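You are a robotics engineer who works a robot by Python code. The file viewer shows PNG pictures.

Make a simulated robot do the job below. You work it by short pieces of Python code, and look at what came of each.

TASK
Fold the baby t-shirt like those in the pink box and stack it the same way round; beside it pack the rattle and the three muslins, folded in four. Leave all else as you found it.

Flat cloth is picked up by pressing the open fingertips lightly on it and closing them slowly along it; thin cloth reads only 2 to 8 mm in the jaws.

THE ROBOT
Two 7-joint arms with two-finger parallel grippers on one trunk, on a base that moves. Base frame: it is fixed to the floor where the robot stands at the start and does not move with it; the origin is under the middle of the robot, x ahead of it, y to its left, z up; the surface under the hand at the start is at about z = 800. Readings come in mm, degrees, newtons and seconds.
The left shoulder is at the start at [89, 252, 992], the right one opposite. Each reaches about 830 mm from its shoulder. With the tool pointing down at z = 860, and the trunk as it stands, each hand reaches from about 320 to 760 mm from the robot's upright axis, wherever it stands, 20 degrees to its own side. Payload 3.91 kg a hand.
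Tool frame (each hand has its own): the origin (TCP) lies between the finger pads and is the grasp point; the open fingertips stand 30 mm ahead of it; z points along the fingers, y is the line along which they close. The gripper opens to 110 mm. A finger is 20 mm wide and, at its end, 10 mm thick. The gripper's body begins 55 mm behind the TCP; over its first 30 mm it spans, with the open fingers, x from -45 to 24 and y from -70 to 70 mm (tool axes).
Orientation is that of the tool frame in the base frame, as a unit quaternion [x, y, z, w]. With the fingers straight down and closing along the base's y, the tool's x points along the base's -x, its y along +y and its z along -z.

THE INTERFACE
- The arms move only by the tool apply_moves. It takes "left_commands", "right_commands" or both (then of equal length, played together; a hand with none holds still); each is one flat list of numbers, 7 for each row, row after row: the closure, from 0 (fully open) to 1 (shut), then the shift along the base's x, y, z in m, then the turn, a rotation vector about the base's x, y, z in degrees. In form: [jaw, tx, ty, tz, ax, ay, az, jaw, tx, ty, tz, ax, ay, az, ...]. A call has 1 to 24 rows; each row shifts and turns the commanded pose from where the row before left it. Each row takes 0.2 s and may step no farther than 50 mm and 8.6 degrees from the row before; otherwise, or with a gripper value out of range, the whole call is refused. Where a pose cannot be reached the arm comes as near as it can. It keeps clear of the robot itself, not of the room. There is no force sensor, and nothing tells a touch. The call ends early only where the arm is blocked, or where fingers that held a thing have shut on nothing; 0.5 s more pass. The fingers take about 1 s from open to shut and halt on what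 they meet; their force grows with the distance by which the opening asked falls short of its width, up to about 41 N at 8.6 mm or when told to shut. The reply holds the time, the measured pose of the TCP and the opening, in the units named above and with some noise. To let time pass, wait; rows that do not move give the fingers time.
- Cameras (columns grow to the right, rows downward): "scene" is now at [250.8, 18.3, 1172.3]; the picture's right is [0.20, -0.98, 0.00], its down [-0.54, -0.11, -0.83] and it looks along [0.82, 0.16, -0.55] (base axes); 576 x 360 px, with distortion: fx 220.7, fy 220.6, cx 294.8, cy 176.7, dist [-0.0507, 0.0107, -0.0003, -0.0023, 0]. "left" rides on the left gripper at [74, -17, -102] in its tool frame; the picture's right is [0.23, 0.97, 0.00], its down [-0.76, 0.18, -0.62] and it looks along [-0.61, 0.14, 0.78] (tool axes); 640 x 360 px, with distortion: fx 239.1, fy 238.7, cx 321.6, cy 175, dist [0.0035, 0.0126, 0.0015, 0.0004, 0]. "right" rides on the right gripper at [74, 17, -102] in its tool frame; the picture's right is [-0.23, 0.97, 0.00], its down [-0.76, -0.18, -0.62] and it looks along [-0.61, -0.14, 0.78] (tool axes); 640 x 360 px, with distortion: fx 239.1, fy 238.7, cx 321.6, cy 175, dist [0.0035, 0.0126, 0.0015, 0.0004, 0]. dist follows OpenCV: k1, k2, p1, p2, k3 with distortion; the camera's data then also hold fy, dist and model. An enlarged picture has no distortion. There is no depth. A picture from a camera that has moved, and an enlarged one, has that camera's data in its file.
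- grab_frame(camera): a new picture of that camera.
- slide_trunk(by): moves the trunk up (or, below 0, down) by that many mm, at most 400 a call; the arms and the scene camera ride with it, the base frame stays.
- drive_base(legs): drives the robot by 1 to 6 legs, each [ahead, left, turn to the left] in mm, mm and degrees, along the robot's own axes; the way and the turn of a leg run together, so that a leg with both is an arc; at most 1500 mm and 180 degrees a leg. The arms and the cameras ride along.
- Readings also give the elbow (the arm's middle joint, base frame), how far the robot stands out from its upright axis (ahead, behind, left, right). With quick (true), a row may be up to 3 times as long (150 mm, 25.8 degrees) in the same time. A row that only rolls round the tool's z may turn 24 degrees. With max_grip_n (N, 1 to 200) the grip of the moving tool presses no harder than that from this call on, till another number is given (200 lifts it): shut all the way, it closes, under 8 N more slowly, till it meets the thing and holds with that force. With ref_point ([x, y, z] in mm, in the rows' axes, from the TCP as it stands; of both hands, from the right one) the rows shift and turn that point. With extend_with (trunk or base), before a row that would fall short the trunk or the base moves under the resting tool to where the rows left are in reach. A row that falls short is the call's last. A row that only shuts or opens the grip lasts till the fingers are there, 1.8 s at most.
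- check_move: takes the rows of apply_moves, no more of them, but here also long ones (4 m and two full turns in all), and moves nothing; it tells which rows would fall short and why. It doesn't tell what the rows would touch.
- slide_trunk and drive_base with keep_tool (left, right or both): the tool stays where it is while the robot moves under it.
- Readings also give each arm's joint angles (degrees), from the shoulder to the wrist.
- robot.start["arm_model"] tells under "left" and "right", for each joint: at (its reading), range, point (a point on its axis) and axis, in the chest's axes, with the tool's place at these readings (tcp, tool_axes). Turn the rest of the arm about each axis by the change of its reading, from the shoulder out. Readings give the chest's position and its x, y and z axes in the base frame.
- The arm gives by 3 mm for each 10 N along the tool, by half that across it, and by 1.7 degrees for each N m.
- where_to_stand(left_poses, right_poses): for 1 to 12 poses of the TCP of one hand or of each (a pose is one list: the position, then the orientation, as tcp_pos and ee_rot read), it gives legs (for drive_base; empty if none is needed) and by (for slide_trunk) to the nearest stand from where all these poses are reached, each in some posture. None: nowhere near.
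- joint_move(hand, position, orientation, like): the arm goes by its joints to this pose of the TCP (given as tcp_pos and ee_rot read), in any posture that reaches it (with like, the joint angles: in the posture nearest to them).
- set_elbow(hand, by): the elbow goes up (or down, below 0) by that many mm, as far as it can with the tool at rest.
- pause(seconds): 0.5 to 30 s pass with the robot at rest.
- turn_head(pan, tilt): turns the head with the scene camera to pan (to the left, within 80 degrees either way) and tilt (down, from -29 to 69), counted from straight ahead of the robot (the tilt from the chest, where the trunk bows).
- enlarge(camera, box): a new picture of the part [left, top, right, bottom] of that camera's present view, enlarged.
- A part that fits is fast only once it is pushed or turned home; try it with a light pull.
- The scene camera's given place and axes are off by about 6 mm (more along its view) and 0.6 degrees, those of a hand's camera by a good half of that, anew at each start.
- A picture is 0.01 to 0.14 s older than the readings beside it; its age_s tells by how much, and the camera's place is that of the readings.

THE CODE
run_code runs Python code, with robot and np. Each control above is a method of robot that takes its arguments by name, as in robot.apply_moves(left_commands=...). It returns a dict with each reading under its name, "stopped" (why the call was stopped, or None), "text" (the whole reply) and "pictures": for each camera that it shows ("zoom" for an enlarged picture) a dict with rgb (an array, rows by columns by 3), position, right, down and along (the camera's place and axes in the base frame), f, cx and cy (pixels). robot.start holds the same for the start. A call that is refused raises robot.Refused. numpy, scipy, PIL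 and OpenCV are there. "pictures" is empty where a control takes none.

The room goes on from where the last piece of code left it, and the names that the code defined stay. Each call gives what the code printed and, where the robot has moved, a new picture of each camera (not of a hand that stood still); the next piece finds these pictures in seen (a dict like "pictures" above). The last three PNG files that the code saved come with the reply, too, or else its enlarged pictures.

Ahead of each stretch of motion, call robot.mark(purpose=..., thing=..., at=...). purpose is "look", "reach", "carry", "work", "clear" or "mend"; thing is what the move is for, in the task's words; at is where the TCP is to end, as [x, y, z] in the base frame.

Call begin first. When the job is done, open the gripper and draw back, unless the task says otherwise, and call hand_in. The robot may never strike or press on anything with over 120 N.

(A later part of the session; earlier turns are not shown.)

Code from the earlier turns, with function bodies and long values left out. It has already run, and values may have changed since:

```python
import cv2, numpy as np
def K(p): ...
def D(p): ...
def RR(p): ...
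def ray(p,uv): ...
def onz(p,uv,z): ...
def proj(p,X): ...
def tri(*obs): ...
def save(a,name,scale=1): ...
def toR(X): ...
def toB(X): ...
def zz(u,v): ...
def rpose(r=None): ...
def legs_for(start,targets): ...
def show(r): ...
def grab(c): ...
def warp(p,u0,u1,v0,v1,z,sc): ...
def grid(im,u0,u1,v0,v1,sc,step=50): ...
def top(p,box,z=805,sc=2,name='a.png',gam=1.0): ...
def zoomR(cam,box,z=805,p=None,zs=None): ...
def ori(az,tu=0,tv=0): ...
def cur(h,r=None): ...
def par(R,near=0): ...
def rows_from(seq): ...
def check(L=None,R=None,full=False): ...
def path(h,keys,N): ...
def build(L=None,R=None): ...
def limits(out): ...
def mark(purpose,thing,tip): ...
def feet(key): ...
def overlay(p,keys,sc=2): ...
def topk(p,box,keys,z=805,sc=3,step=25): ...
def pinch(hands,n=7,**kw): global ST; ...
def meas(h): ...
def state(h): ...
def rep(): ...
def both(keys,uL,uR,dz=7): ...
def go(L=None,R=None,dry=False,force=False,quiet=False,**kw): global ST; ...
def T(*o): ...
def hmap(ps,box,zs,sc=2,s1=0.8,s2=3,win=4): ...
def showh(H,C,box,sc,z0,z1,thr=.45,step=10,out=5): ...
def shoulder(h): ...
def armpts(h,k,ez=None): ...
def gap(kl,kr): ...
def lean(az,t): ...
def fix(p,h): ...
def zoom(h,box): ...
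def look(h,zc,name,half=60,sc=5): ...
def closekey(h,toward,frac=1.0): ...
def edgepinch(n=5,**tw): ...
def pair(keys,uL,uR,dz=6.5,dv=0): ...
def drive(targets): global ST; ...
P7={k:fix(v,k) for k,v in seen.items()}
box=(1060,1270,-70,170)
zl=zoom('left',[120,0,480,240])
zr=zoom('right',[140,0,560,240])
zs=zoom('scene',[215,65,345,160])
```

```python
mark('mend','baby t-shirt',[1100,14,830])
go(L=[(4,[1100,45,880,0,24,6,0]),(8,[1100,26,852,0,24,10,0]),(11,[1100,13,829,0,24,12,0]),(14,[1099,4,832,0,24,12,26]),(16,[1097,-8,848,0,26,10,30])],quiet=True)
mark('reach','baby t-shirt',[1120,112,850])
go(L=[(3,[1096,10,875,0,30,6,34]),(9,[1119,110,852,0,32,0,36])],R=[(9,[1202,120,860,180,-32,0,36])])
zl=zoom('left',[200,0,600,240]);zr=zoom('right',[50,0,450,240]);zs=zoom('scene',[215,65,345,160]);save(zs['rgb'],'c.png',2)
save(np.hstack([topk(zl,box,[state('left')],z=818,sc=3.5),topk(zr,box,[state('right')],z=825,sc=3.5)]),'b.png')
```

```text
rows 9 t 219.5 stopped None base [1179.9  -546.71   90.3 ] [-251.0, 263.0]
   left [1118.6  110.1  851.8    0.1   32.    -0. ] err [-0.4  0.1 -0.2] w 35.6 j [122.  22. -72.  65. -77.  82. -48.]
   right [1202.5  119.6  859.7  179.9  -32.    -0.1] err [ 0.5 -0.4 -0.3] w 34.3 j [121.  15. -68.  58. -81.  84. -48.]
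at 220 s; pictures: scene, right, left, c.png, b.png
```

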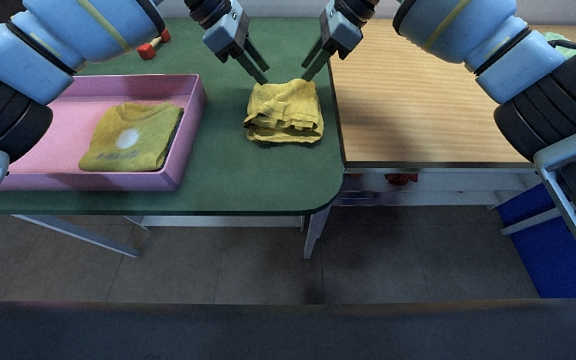

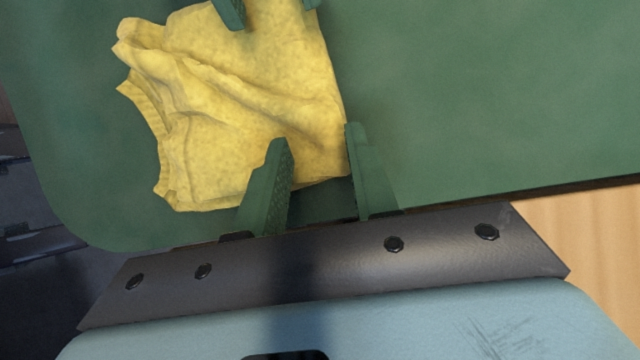

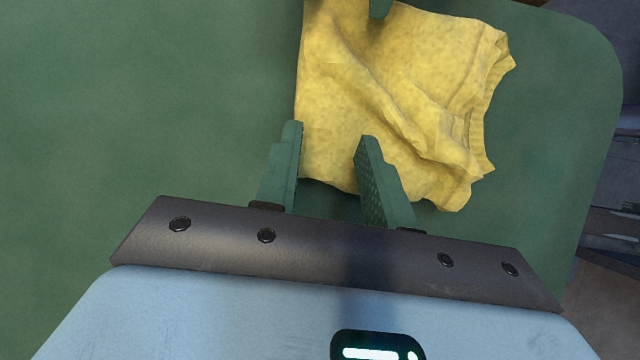

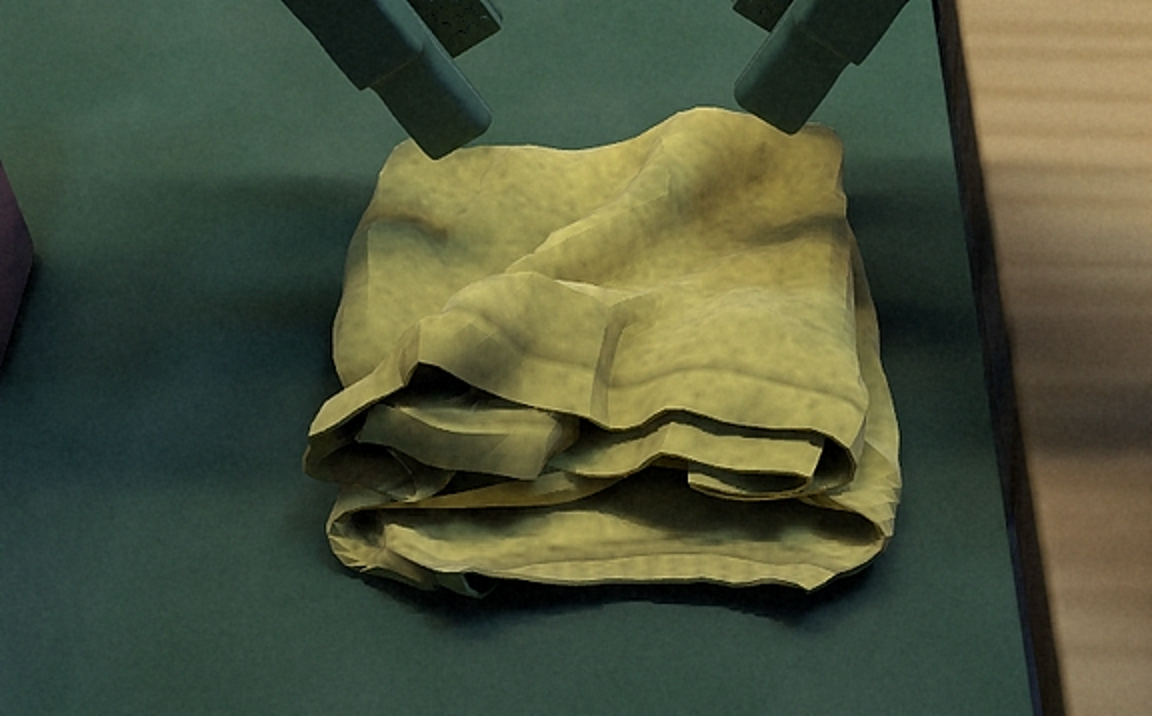

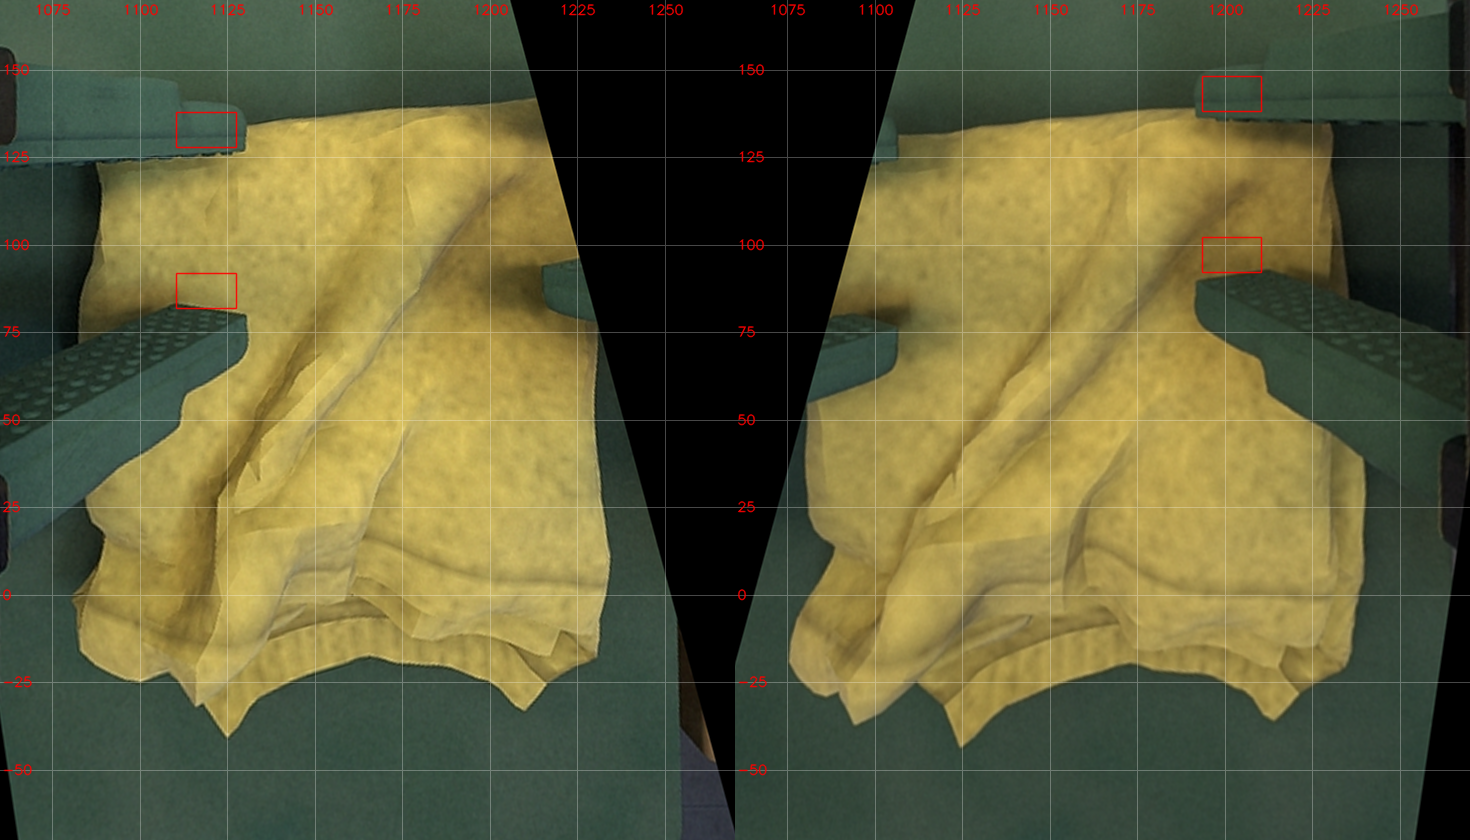

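```python
mark('mend','baby t-shirt',[1116,118,805])
go(L=[(4,[1116,118,804.5,0,32,0,36])],R=[(4,[1204,126,810,180,-32,0,36])])
edgepinch(n=5,left=(0,-1),right=(0,-1))
zl=look('left',808,'a.png');zr=look('right',815,'b.png')
```

```text
rows 4 t 220.8 stopped None base [1179.8  -546.73   90.3 ] [-251.0, 263.0]
   left [1116.9  116.4  808.5    0.    32.1   -0.1] err [ 0.9 -1.6  4. ] w 35.9 j [118.  21. -72.  62. -79.  79. -52.]
   right [1204.3  124.8  815.2  180.   -32.3   -0.2] err [ 0.3 -1.2  5.2] w 34.5 j [118.  15. -69.  57. -82.  80. -51.]
rows 7 t 222.3 stopped None base [1179.88 -546.61   90.3 ] [-251.0, 263.0]
   left [1117.2  102.9  809.2    0.1   32.4    0.7] err [1.2 1.9 4.7] w 5.9 j [117.  24. -72.  69. -80.  77. -48.]
   right [1204.6  111.1  815.2  180.   -32.6    0.6] err [0.6 2.1 5.2] w 7.7 j [116.  18. -69.  64. -83.  79. -47.]
at 224 s; pictures: scene, right, left, a.png, b.png
```

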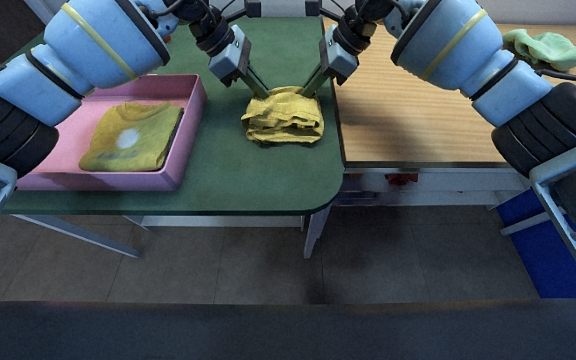

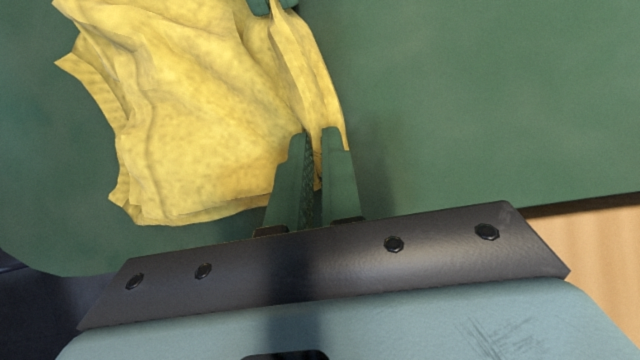

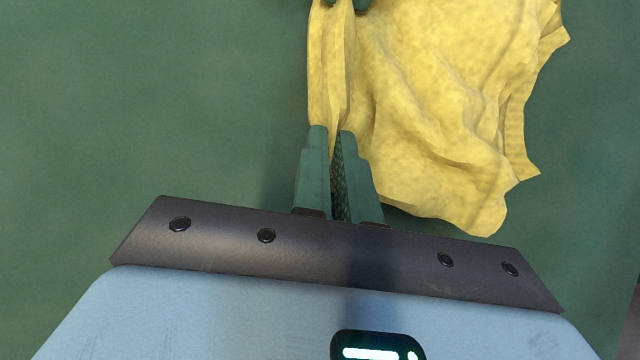

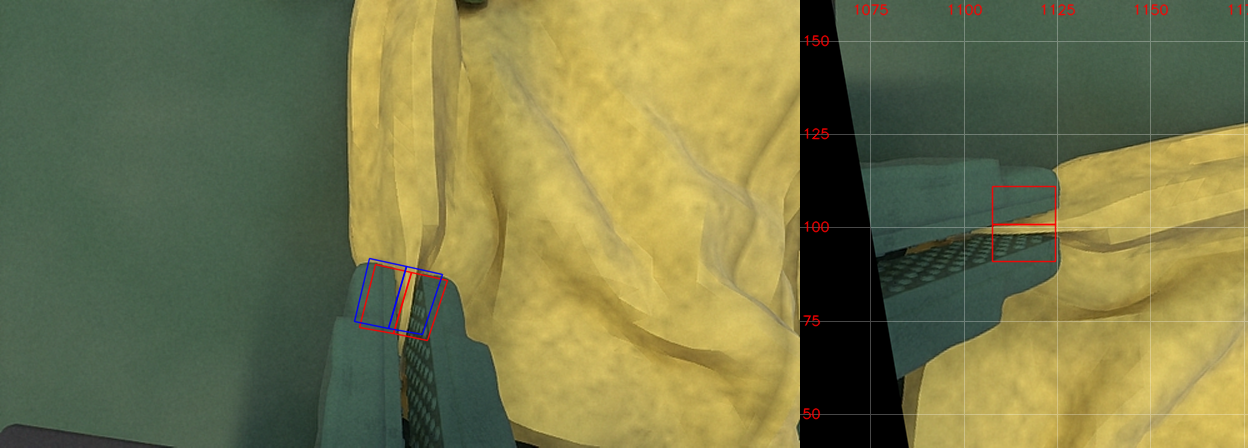

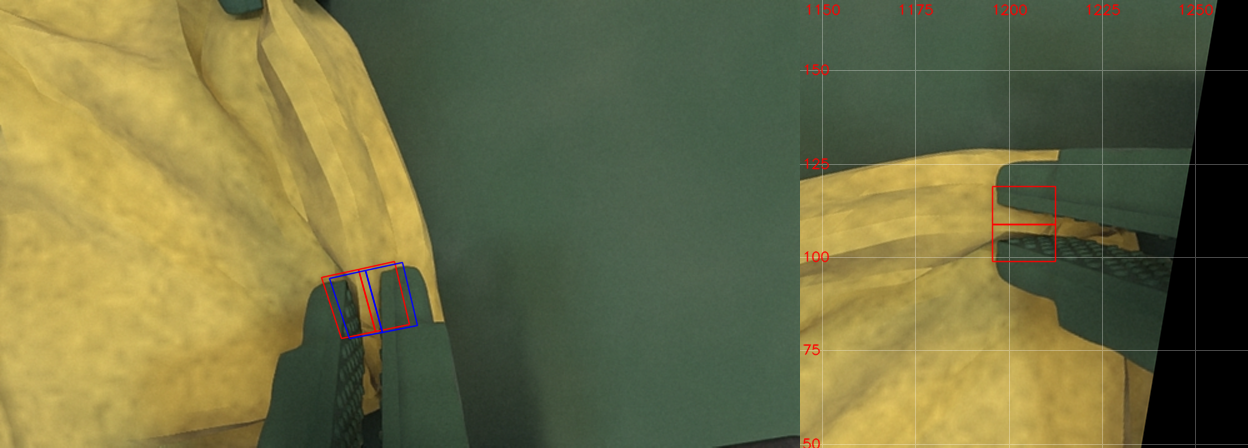

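```python
mark('carry','baby t-shirt',[1136,0,1050])
go(L=[(5,[1117,75,880,0,32,0,0]),(11,[1128,25,985,0,32,8,0]),(15,[1136,0,1050,0,32,12,0])],
   R=[(5,[1205,80,886,180,-32,0,0]),(11,[1216,27,991,180,-32,8,0]),(15,[1224,0,1056,180,-32,12,0])],quiet=True)
mark('carry','baby t-shirt',[837,15,1050])
drive([(881,-535,90)])
zs=zoom('scene',[200,0,390,200]);save(np.clip((zs['rgb']/255.)**0.65*255,0,255),'a.png',2)
zl=zoom('left',[220,0,480,240]);zr=zoom('right',[160,0,420,240])
box=(780,1030,-160,140)
save(np.hstack([top(zs,box,z=836,sc=2.2,name=None),topk(zl,box,[state('left')],z=834,sc=2.2),topk(zr,box,[state('right')],z=841,sc=2.2)]),'b.png')
```

```text
t 230.9 stopped None base [ 881.73 -532.64   89.9 ] [-251.0, 264.0]
   left [ 842.5   11.8 1049.8   -0.5   32.3   11.8] err [0. 0. 0.] w 5.7 j [139.  30. -66.  93. -75.  85. -21.]
   right [ 930.7   11.9 1055.8  179.6  -31.8   12.4] err [0. 0. 0.] w 7.7 j [137.  29. -61.  92. -78.  89. -20.]
at 233 s; pictures: scene, right, left, a.png, b.png
```

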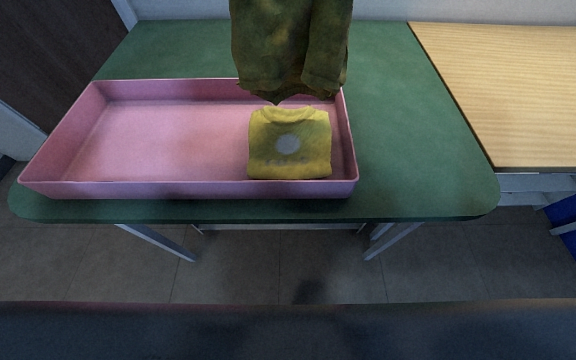

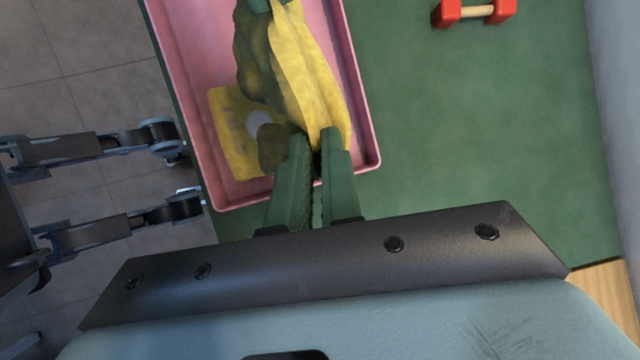

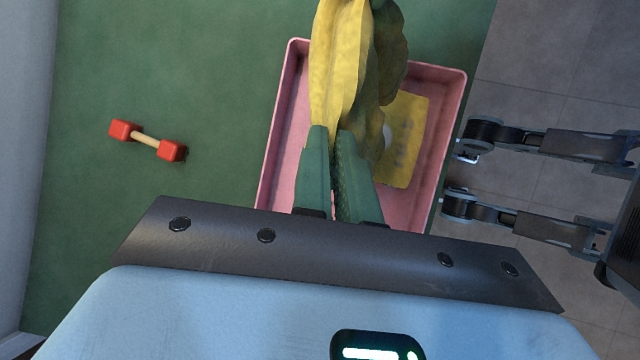

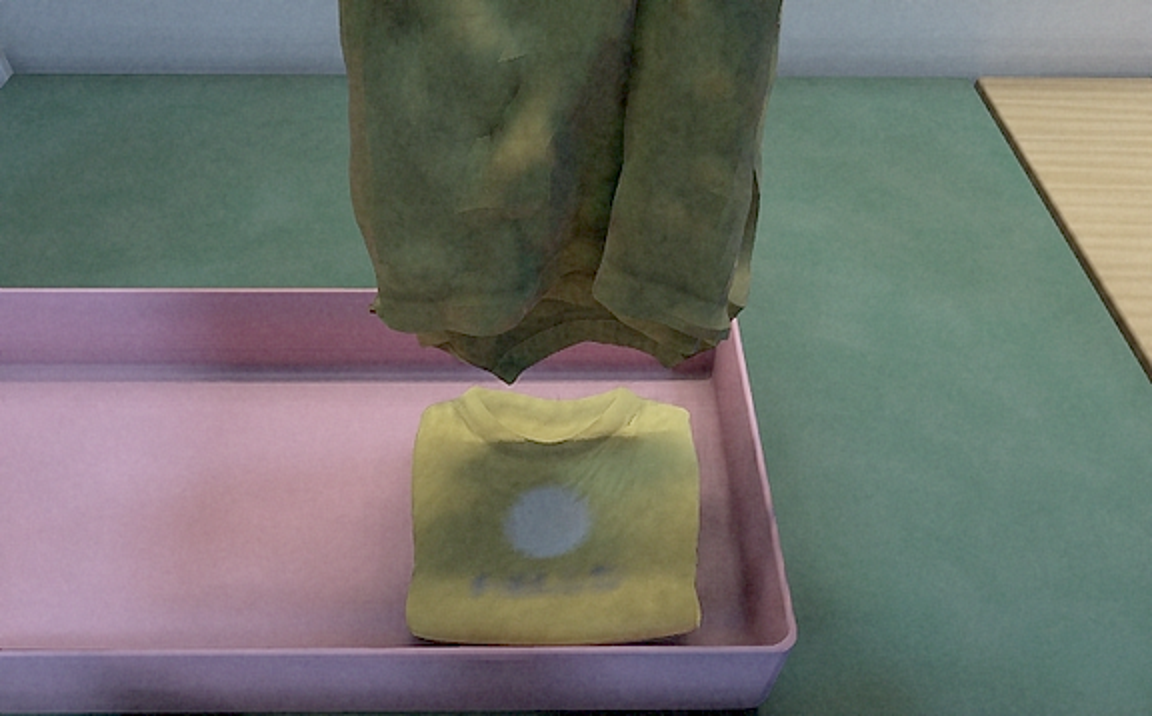

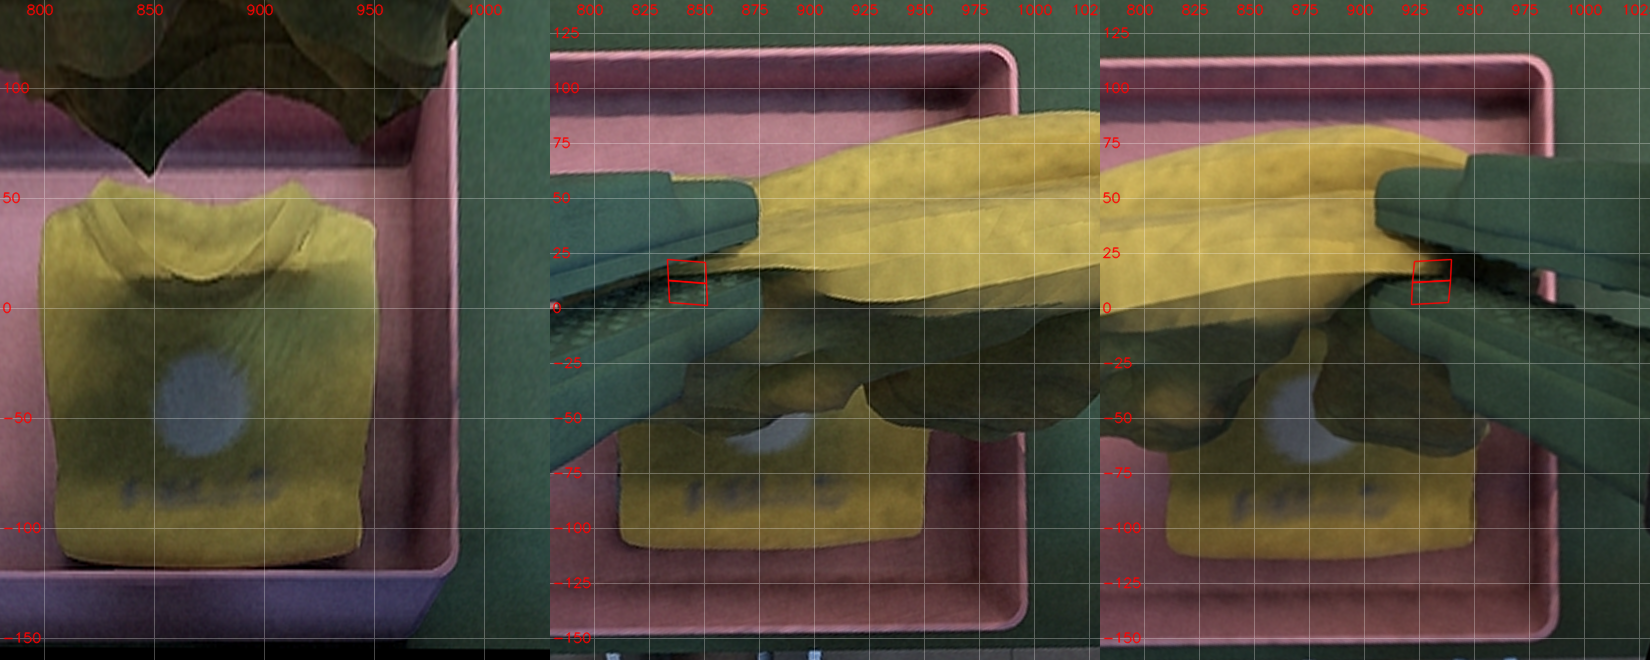

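```python
mark('carry','baby t-shirt',[838,40,1025])
go(**pair([(8,40,1028,30,45,0)],837,926))
zs=zoom('scene',[200,0,390,200]);save(np.clip((zs['rgb']/255.)**0.65*255,0,255),'a.png',2)
```

```text
rows 8 t 234.6 stopped None base [ 882.22 -532.55   89.9 ] [-251.0, 264.0]
   left [ 838.6   39.9 1028.     0.2   29.8   45.2] err [ 1.6 -0.1  0. ] w 5.5 j [ 137.   37.  -72.  117. -112.   72.   -5.]
   right [ 927.3   40.2 1034.4  180.2  -30.3   45.1] err [ 1.3  0.2 -0.1] w 7.3 j [ 133.   35.  -67.  116. -112.   75.   -8.]
at 235 s; pictures: scene, right, left, a.png
```

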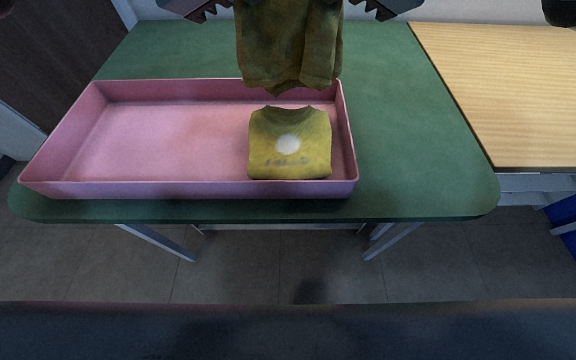

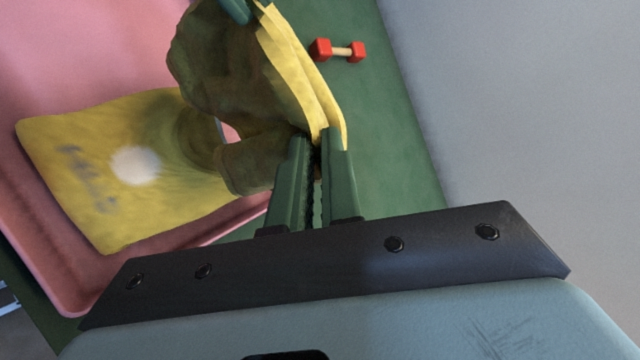

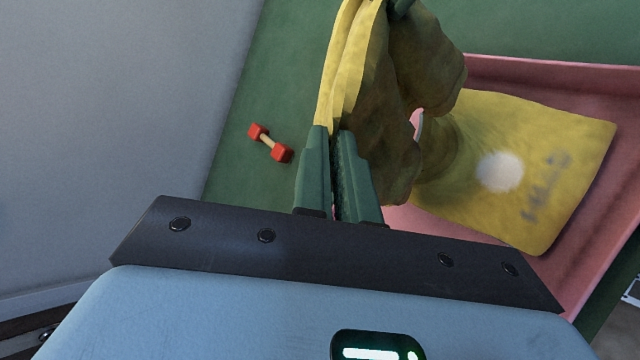

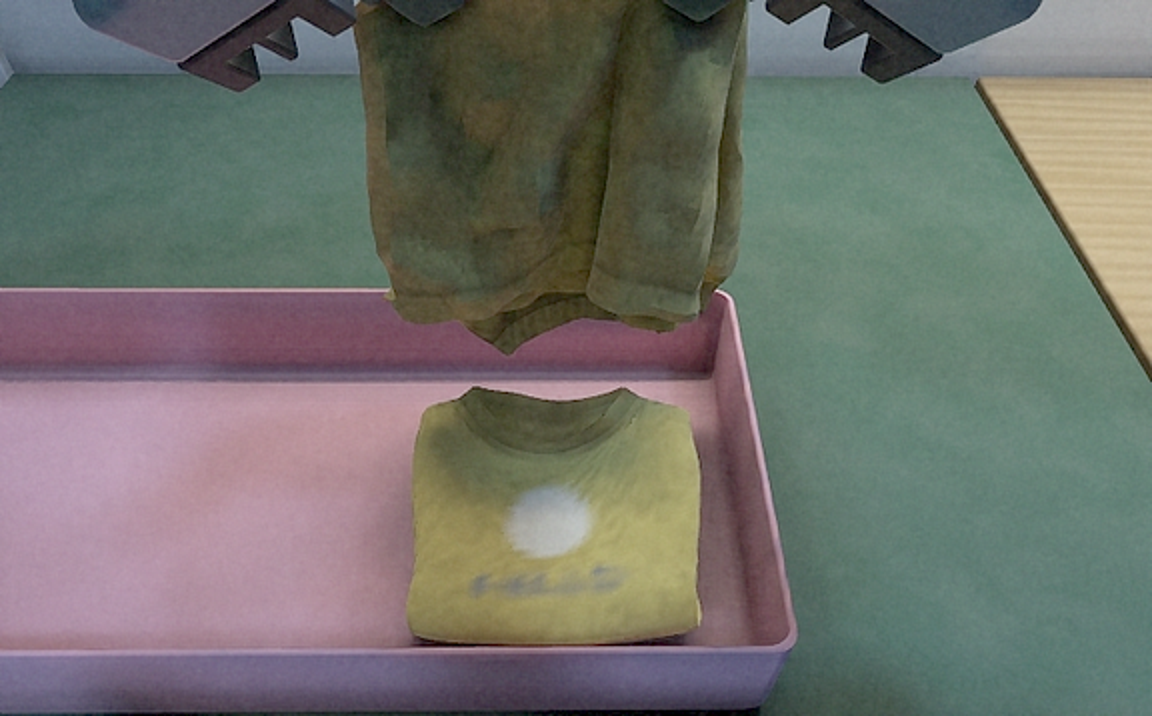

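```python
pl=fix(seen['left'],'left');pr=fix(seen['right'],'right')
print('hem pleat right',*T((zs,(590,293),2),(pr,(216,152),1)),*T((zs,(590,293),2),(pl,(448,116),1)))
print('hem R corner',*T((zs,(690,322),2),(pr,(236,194),1)),*T((zs,(690,322),2),(pl,(467,72),1)))
print('hem L',*T((zs,(400,318),2),(pl,(400,205),1)),*T((zs,(400,318),2),(pr,(168,60),1)))
for v in (40,55,70): 
    for uv in [(510,353),(665,331)]:
        d=toR(ray(zs,np.array(uv)/2));o=toR(zs['position']);print(v,o+d*(v-o[1])/d[1])
```

```text
hem pleat right [896.87   7.3  928.51] [4.3 4.3] [893.69   3.53 932.4 ] [1.3 1.3]
hem R corner [942.11  10.76 911.96] [2.5 2.5] [940.04  10.61 912.49] [0.6 0.6]
hem L [805.87  11.1  914.44] [0.9 0.9] [807.85   7.77 915.56] [2.4 2.4]
40 [851.83  40.   872.72]
40 [932.62  40.   885.87]
55 [850.44  55.   861.14]
55 [934.78  55.   874.87]
70 [849.04  70.   849.56]
70 [936.93  70.   863.88]
at 235 s; pictures: none, as the robot has not moved
```

```python
mark('carry','baby t-shirt',[837,-104,853])
go(**pair([(4,56,990,30,45,0),(7,52,953,30,44,0),(10,24,926,30,40,0),(14,-26,890,30,33,0),(18,-74,864,30,25,0),(21,-103,853,30,19,0)],837,927))
zs=zoom('scene',[210,70,370,200]);save(np.clip((zs['rgb']/255.)**0.8*255,0,255),'a.png',2)
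zl=zoom('left',[80,0,440,240]);zr=zoom('right',[200,0,560,240])
box=(780,1030,-160,140)
save(np.hstack([top(zs,box,z=855,sc=2.2,name=None),topk(zl,box,[state('left')],z=853,sc=2.2),topk(zr,box,[state('right')],z=860,sc=2.2)]),'b.png')
```

```text
rows 21 t 239.9 stopped None base [ 882.22 -532.55   89.9 ] [-251.0, 264.0]
   left [ 838.1 -102.2  853.2    0.2   30.    19.2] err [1.1 0.8 0.2] w 5.5 j [ 123.   43.  -78.  137. -106.   70.    7.]
   right [ 928.3 -102.9  859.3  180.2  -29.9   19.1] err [ 1.3  0.1 -0.2] w 7.0 j [ 119.   42.  -72.  137. -106.   74.    5.]
at 240 s; pictures: scene, right, left, a.png, b.png
```

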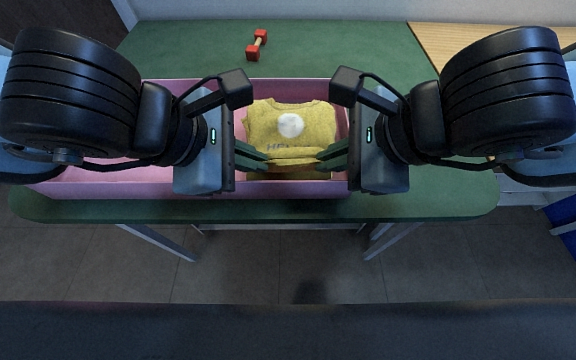

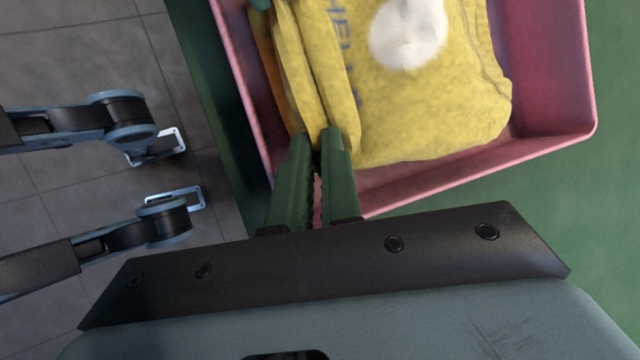

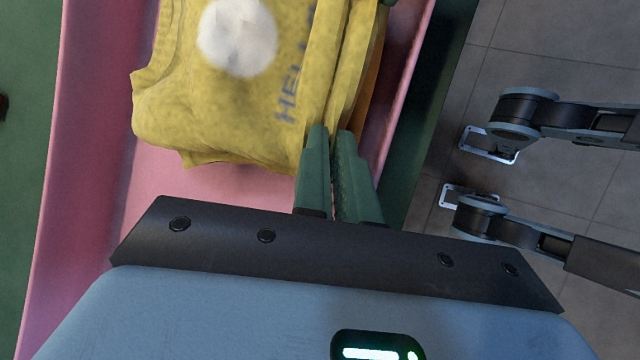

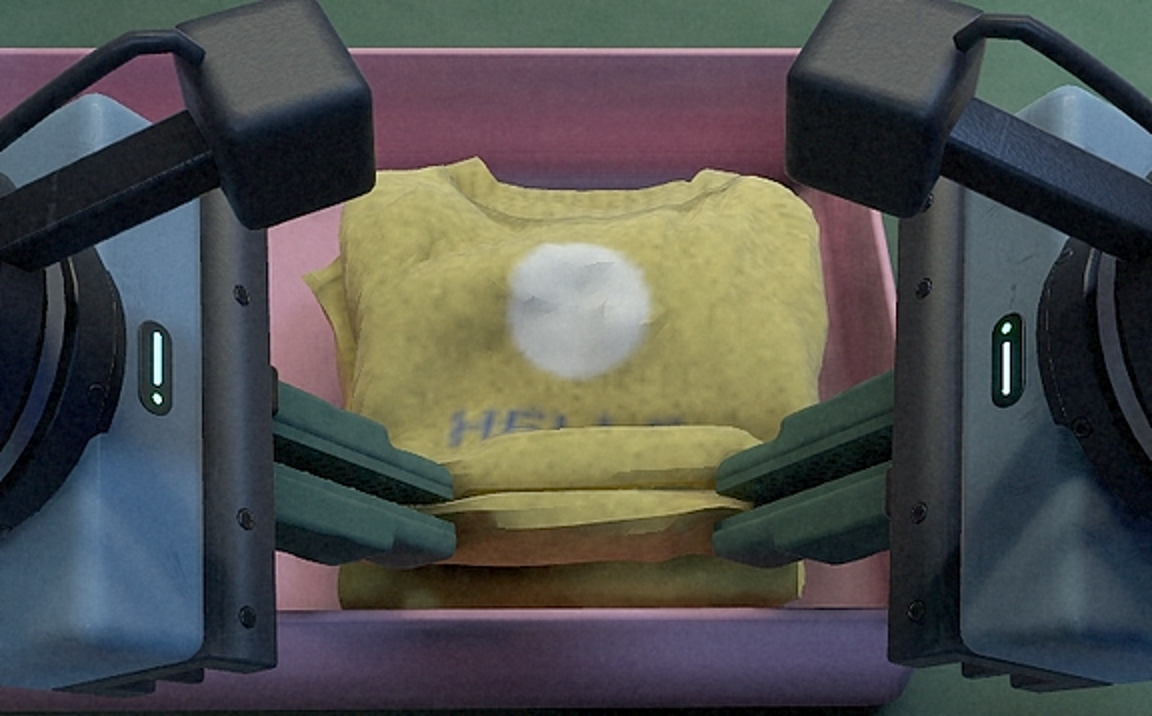

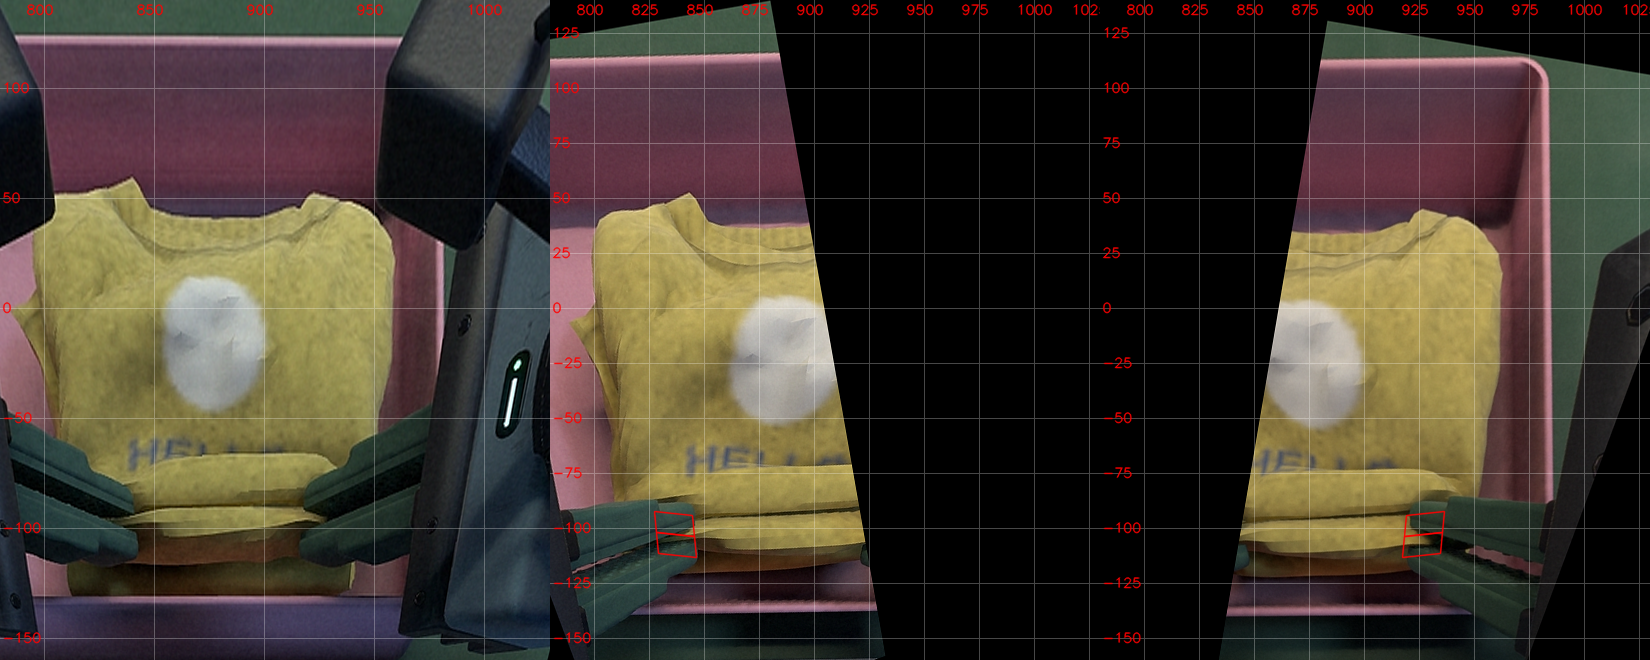

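```python
mark('clear','baby t-shirt',[790,-110,920])
go(L=[(2,[837,-107,859,0,30,19,0]),(5,[835,-114,866,0,30,16,16]),(7,[828,-120,876,0,30,12,20]),(12,[780,-105,925,0,28,8,26])],
   R=[(2,[927,-107,865,180,-30,19,0]),(5,[929,-114,872,180,-30,16,16]),(7,[936,-120,882,180,-30,12,20]),(12,[985,-105,931,180,-28,8,26])])
zs=zoom('scene',[225,85,360,195]);save(np.clip((zs['rgb']/255.)**0.8*255,0,255),'a.png',2)
```

```text
rows 12 t 243.1 stopped None base [ 882.22 -532.55   89.9 ] [-251.0, 264.0]
   left [ 781.5 -105.2  924.7    0.1   27.9    8.2] err [ 1.5 -0.2 -0.3] w 24.2 j [130.  50. -70. 128. -76.  78.  -9.]
   right [ 986.9 -104.7  930.8  180.1  -28.4    8.2] err [ 1.9  0.3 -0.2] w 26.4 j [126.  48. -63. 127. -77.  82.  -9.]
at 243 s; pictures: scene, right, left, a.png
```

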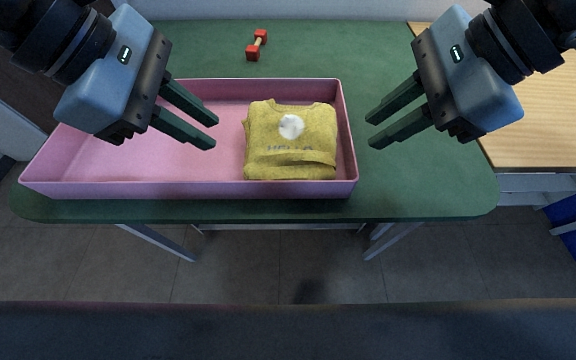

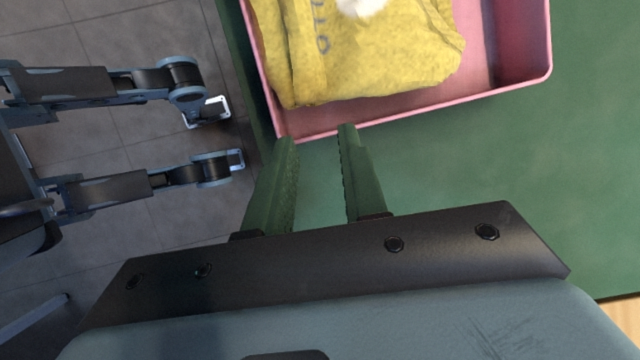

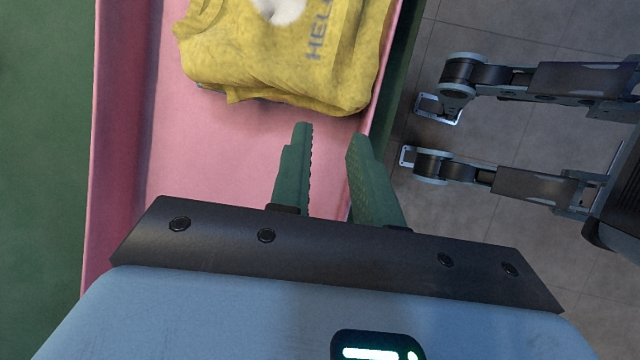

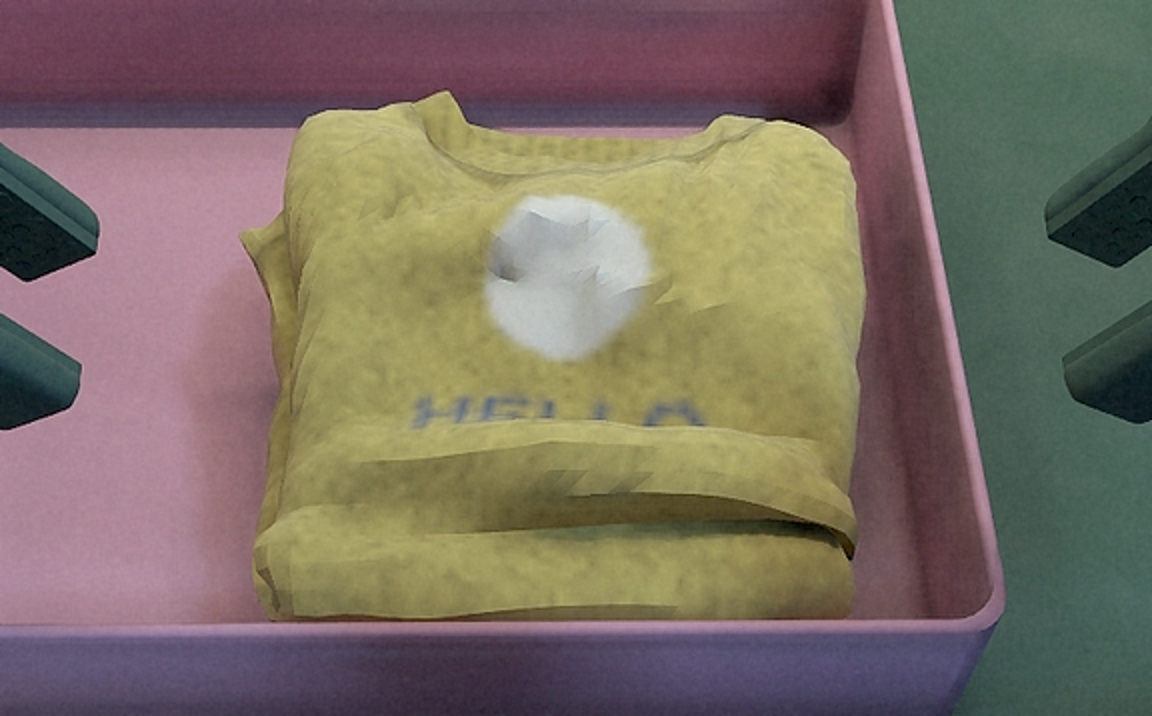

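```python
zl=zoom('left',[150,0,420,170]);zr=zoom('right',[230,0,500,170])
box=(780,990,-150,90)
Hh,Cc=hmap([zl,zr],box,np.arange(825,890,1.),sc=2,s1=1,s2=4,win=5)
save(np.hstack([showh(Hh,Cc,box,2,830,880,thr=.35,out=3.5),topk(zl,box,[],z=855,sc=3.5),topk(zr,box,[],z=861,sc=3.5)]),'a.png')
save(zl['rgb'],'b.png',2);save(zr['rgb'],'c.png',2)
```

```text
at 243 s; pictures: b.png, c.png
```

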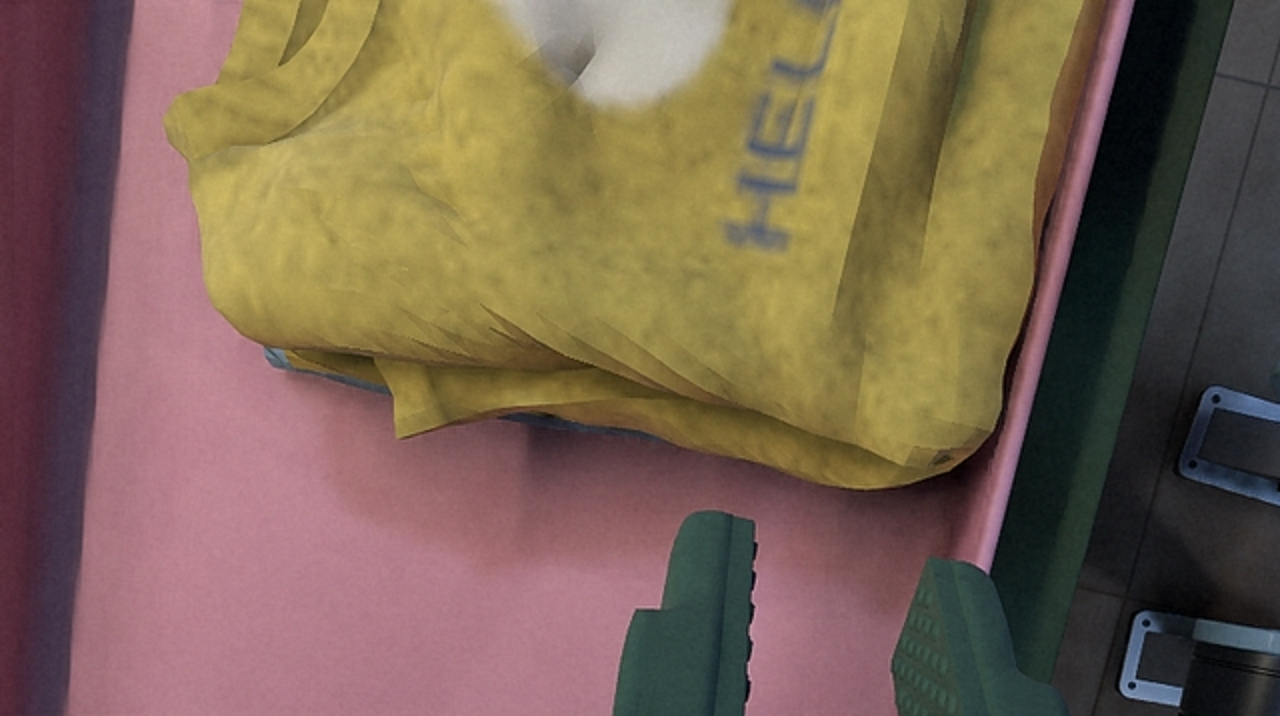

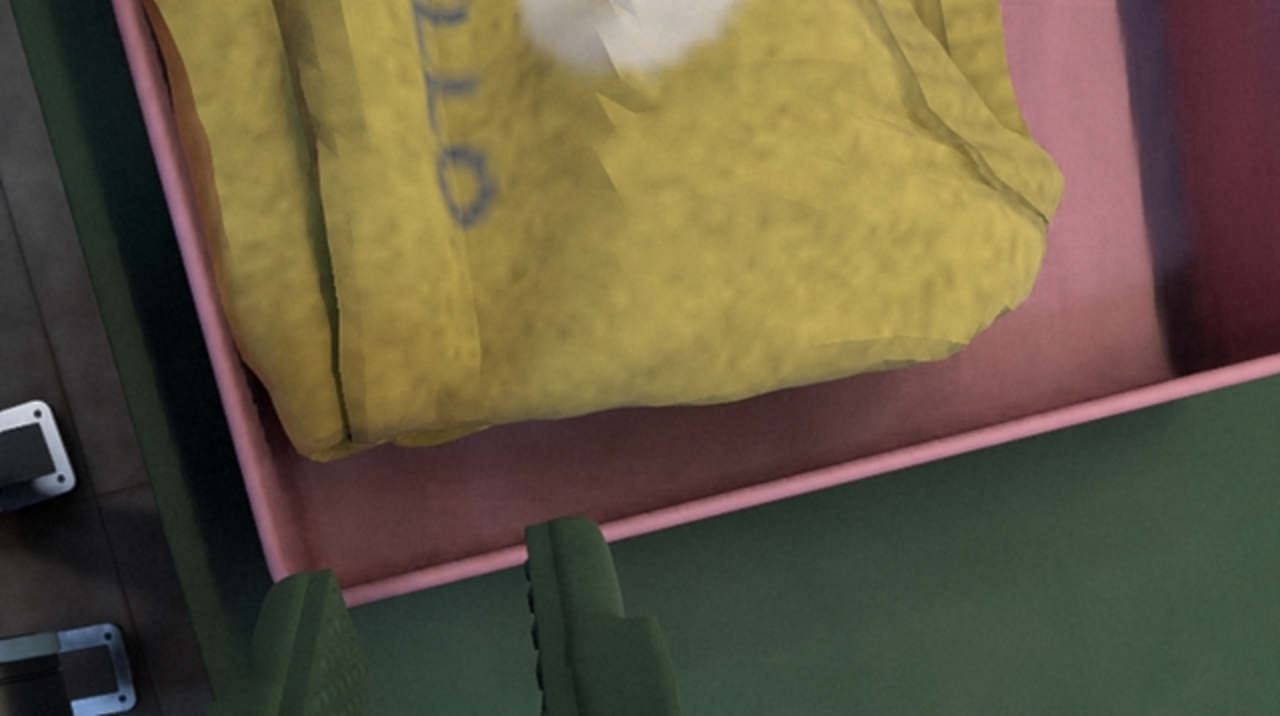

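View /workdir/runs/start0/a.png

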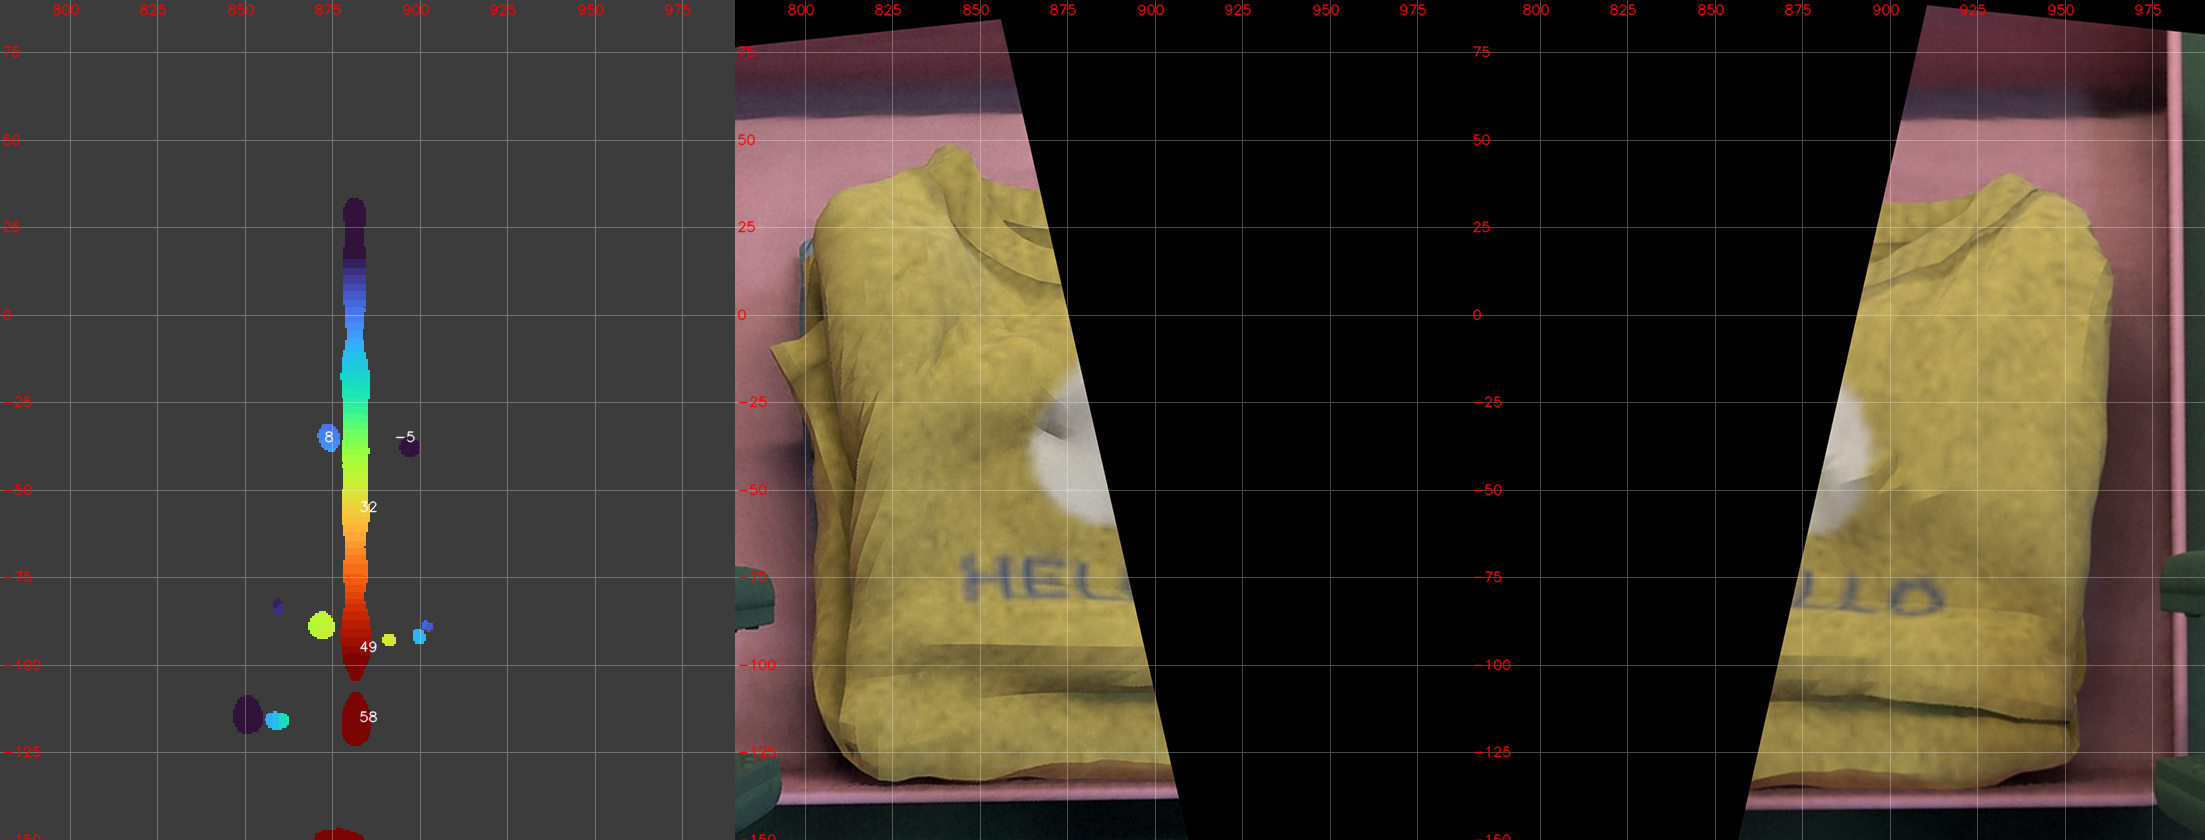

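```python
zs=zoom('scene',[230,22,285,68]);save(zs['rgb'],'a.png',1.3)
box=(740,900,240,460)
save(np.hstack([topk(zs,box,[],z=817,sc=3),topk(P7['left'],box,[],z=817,sc=3),topk(P7['right'],box,[],z=824,sc=3)]),'b.png')
p=grab('scene');top(p,(430,1010,-170,140),z=804,sc=2,name='c.png')
```

```text
at 243 s; pictures: a.png, b.png, c.png
```

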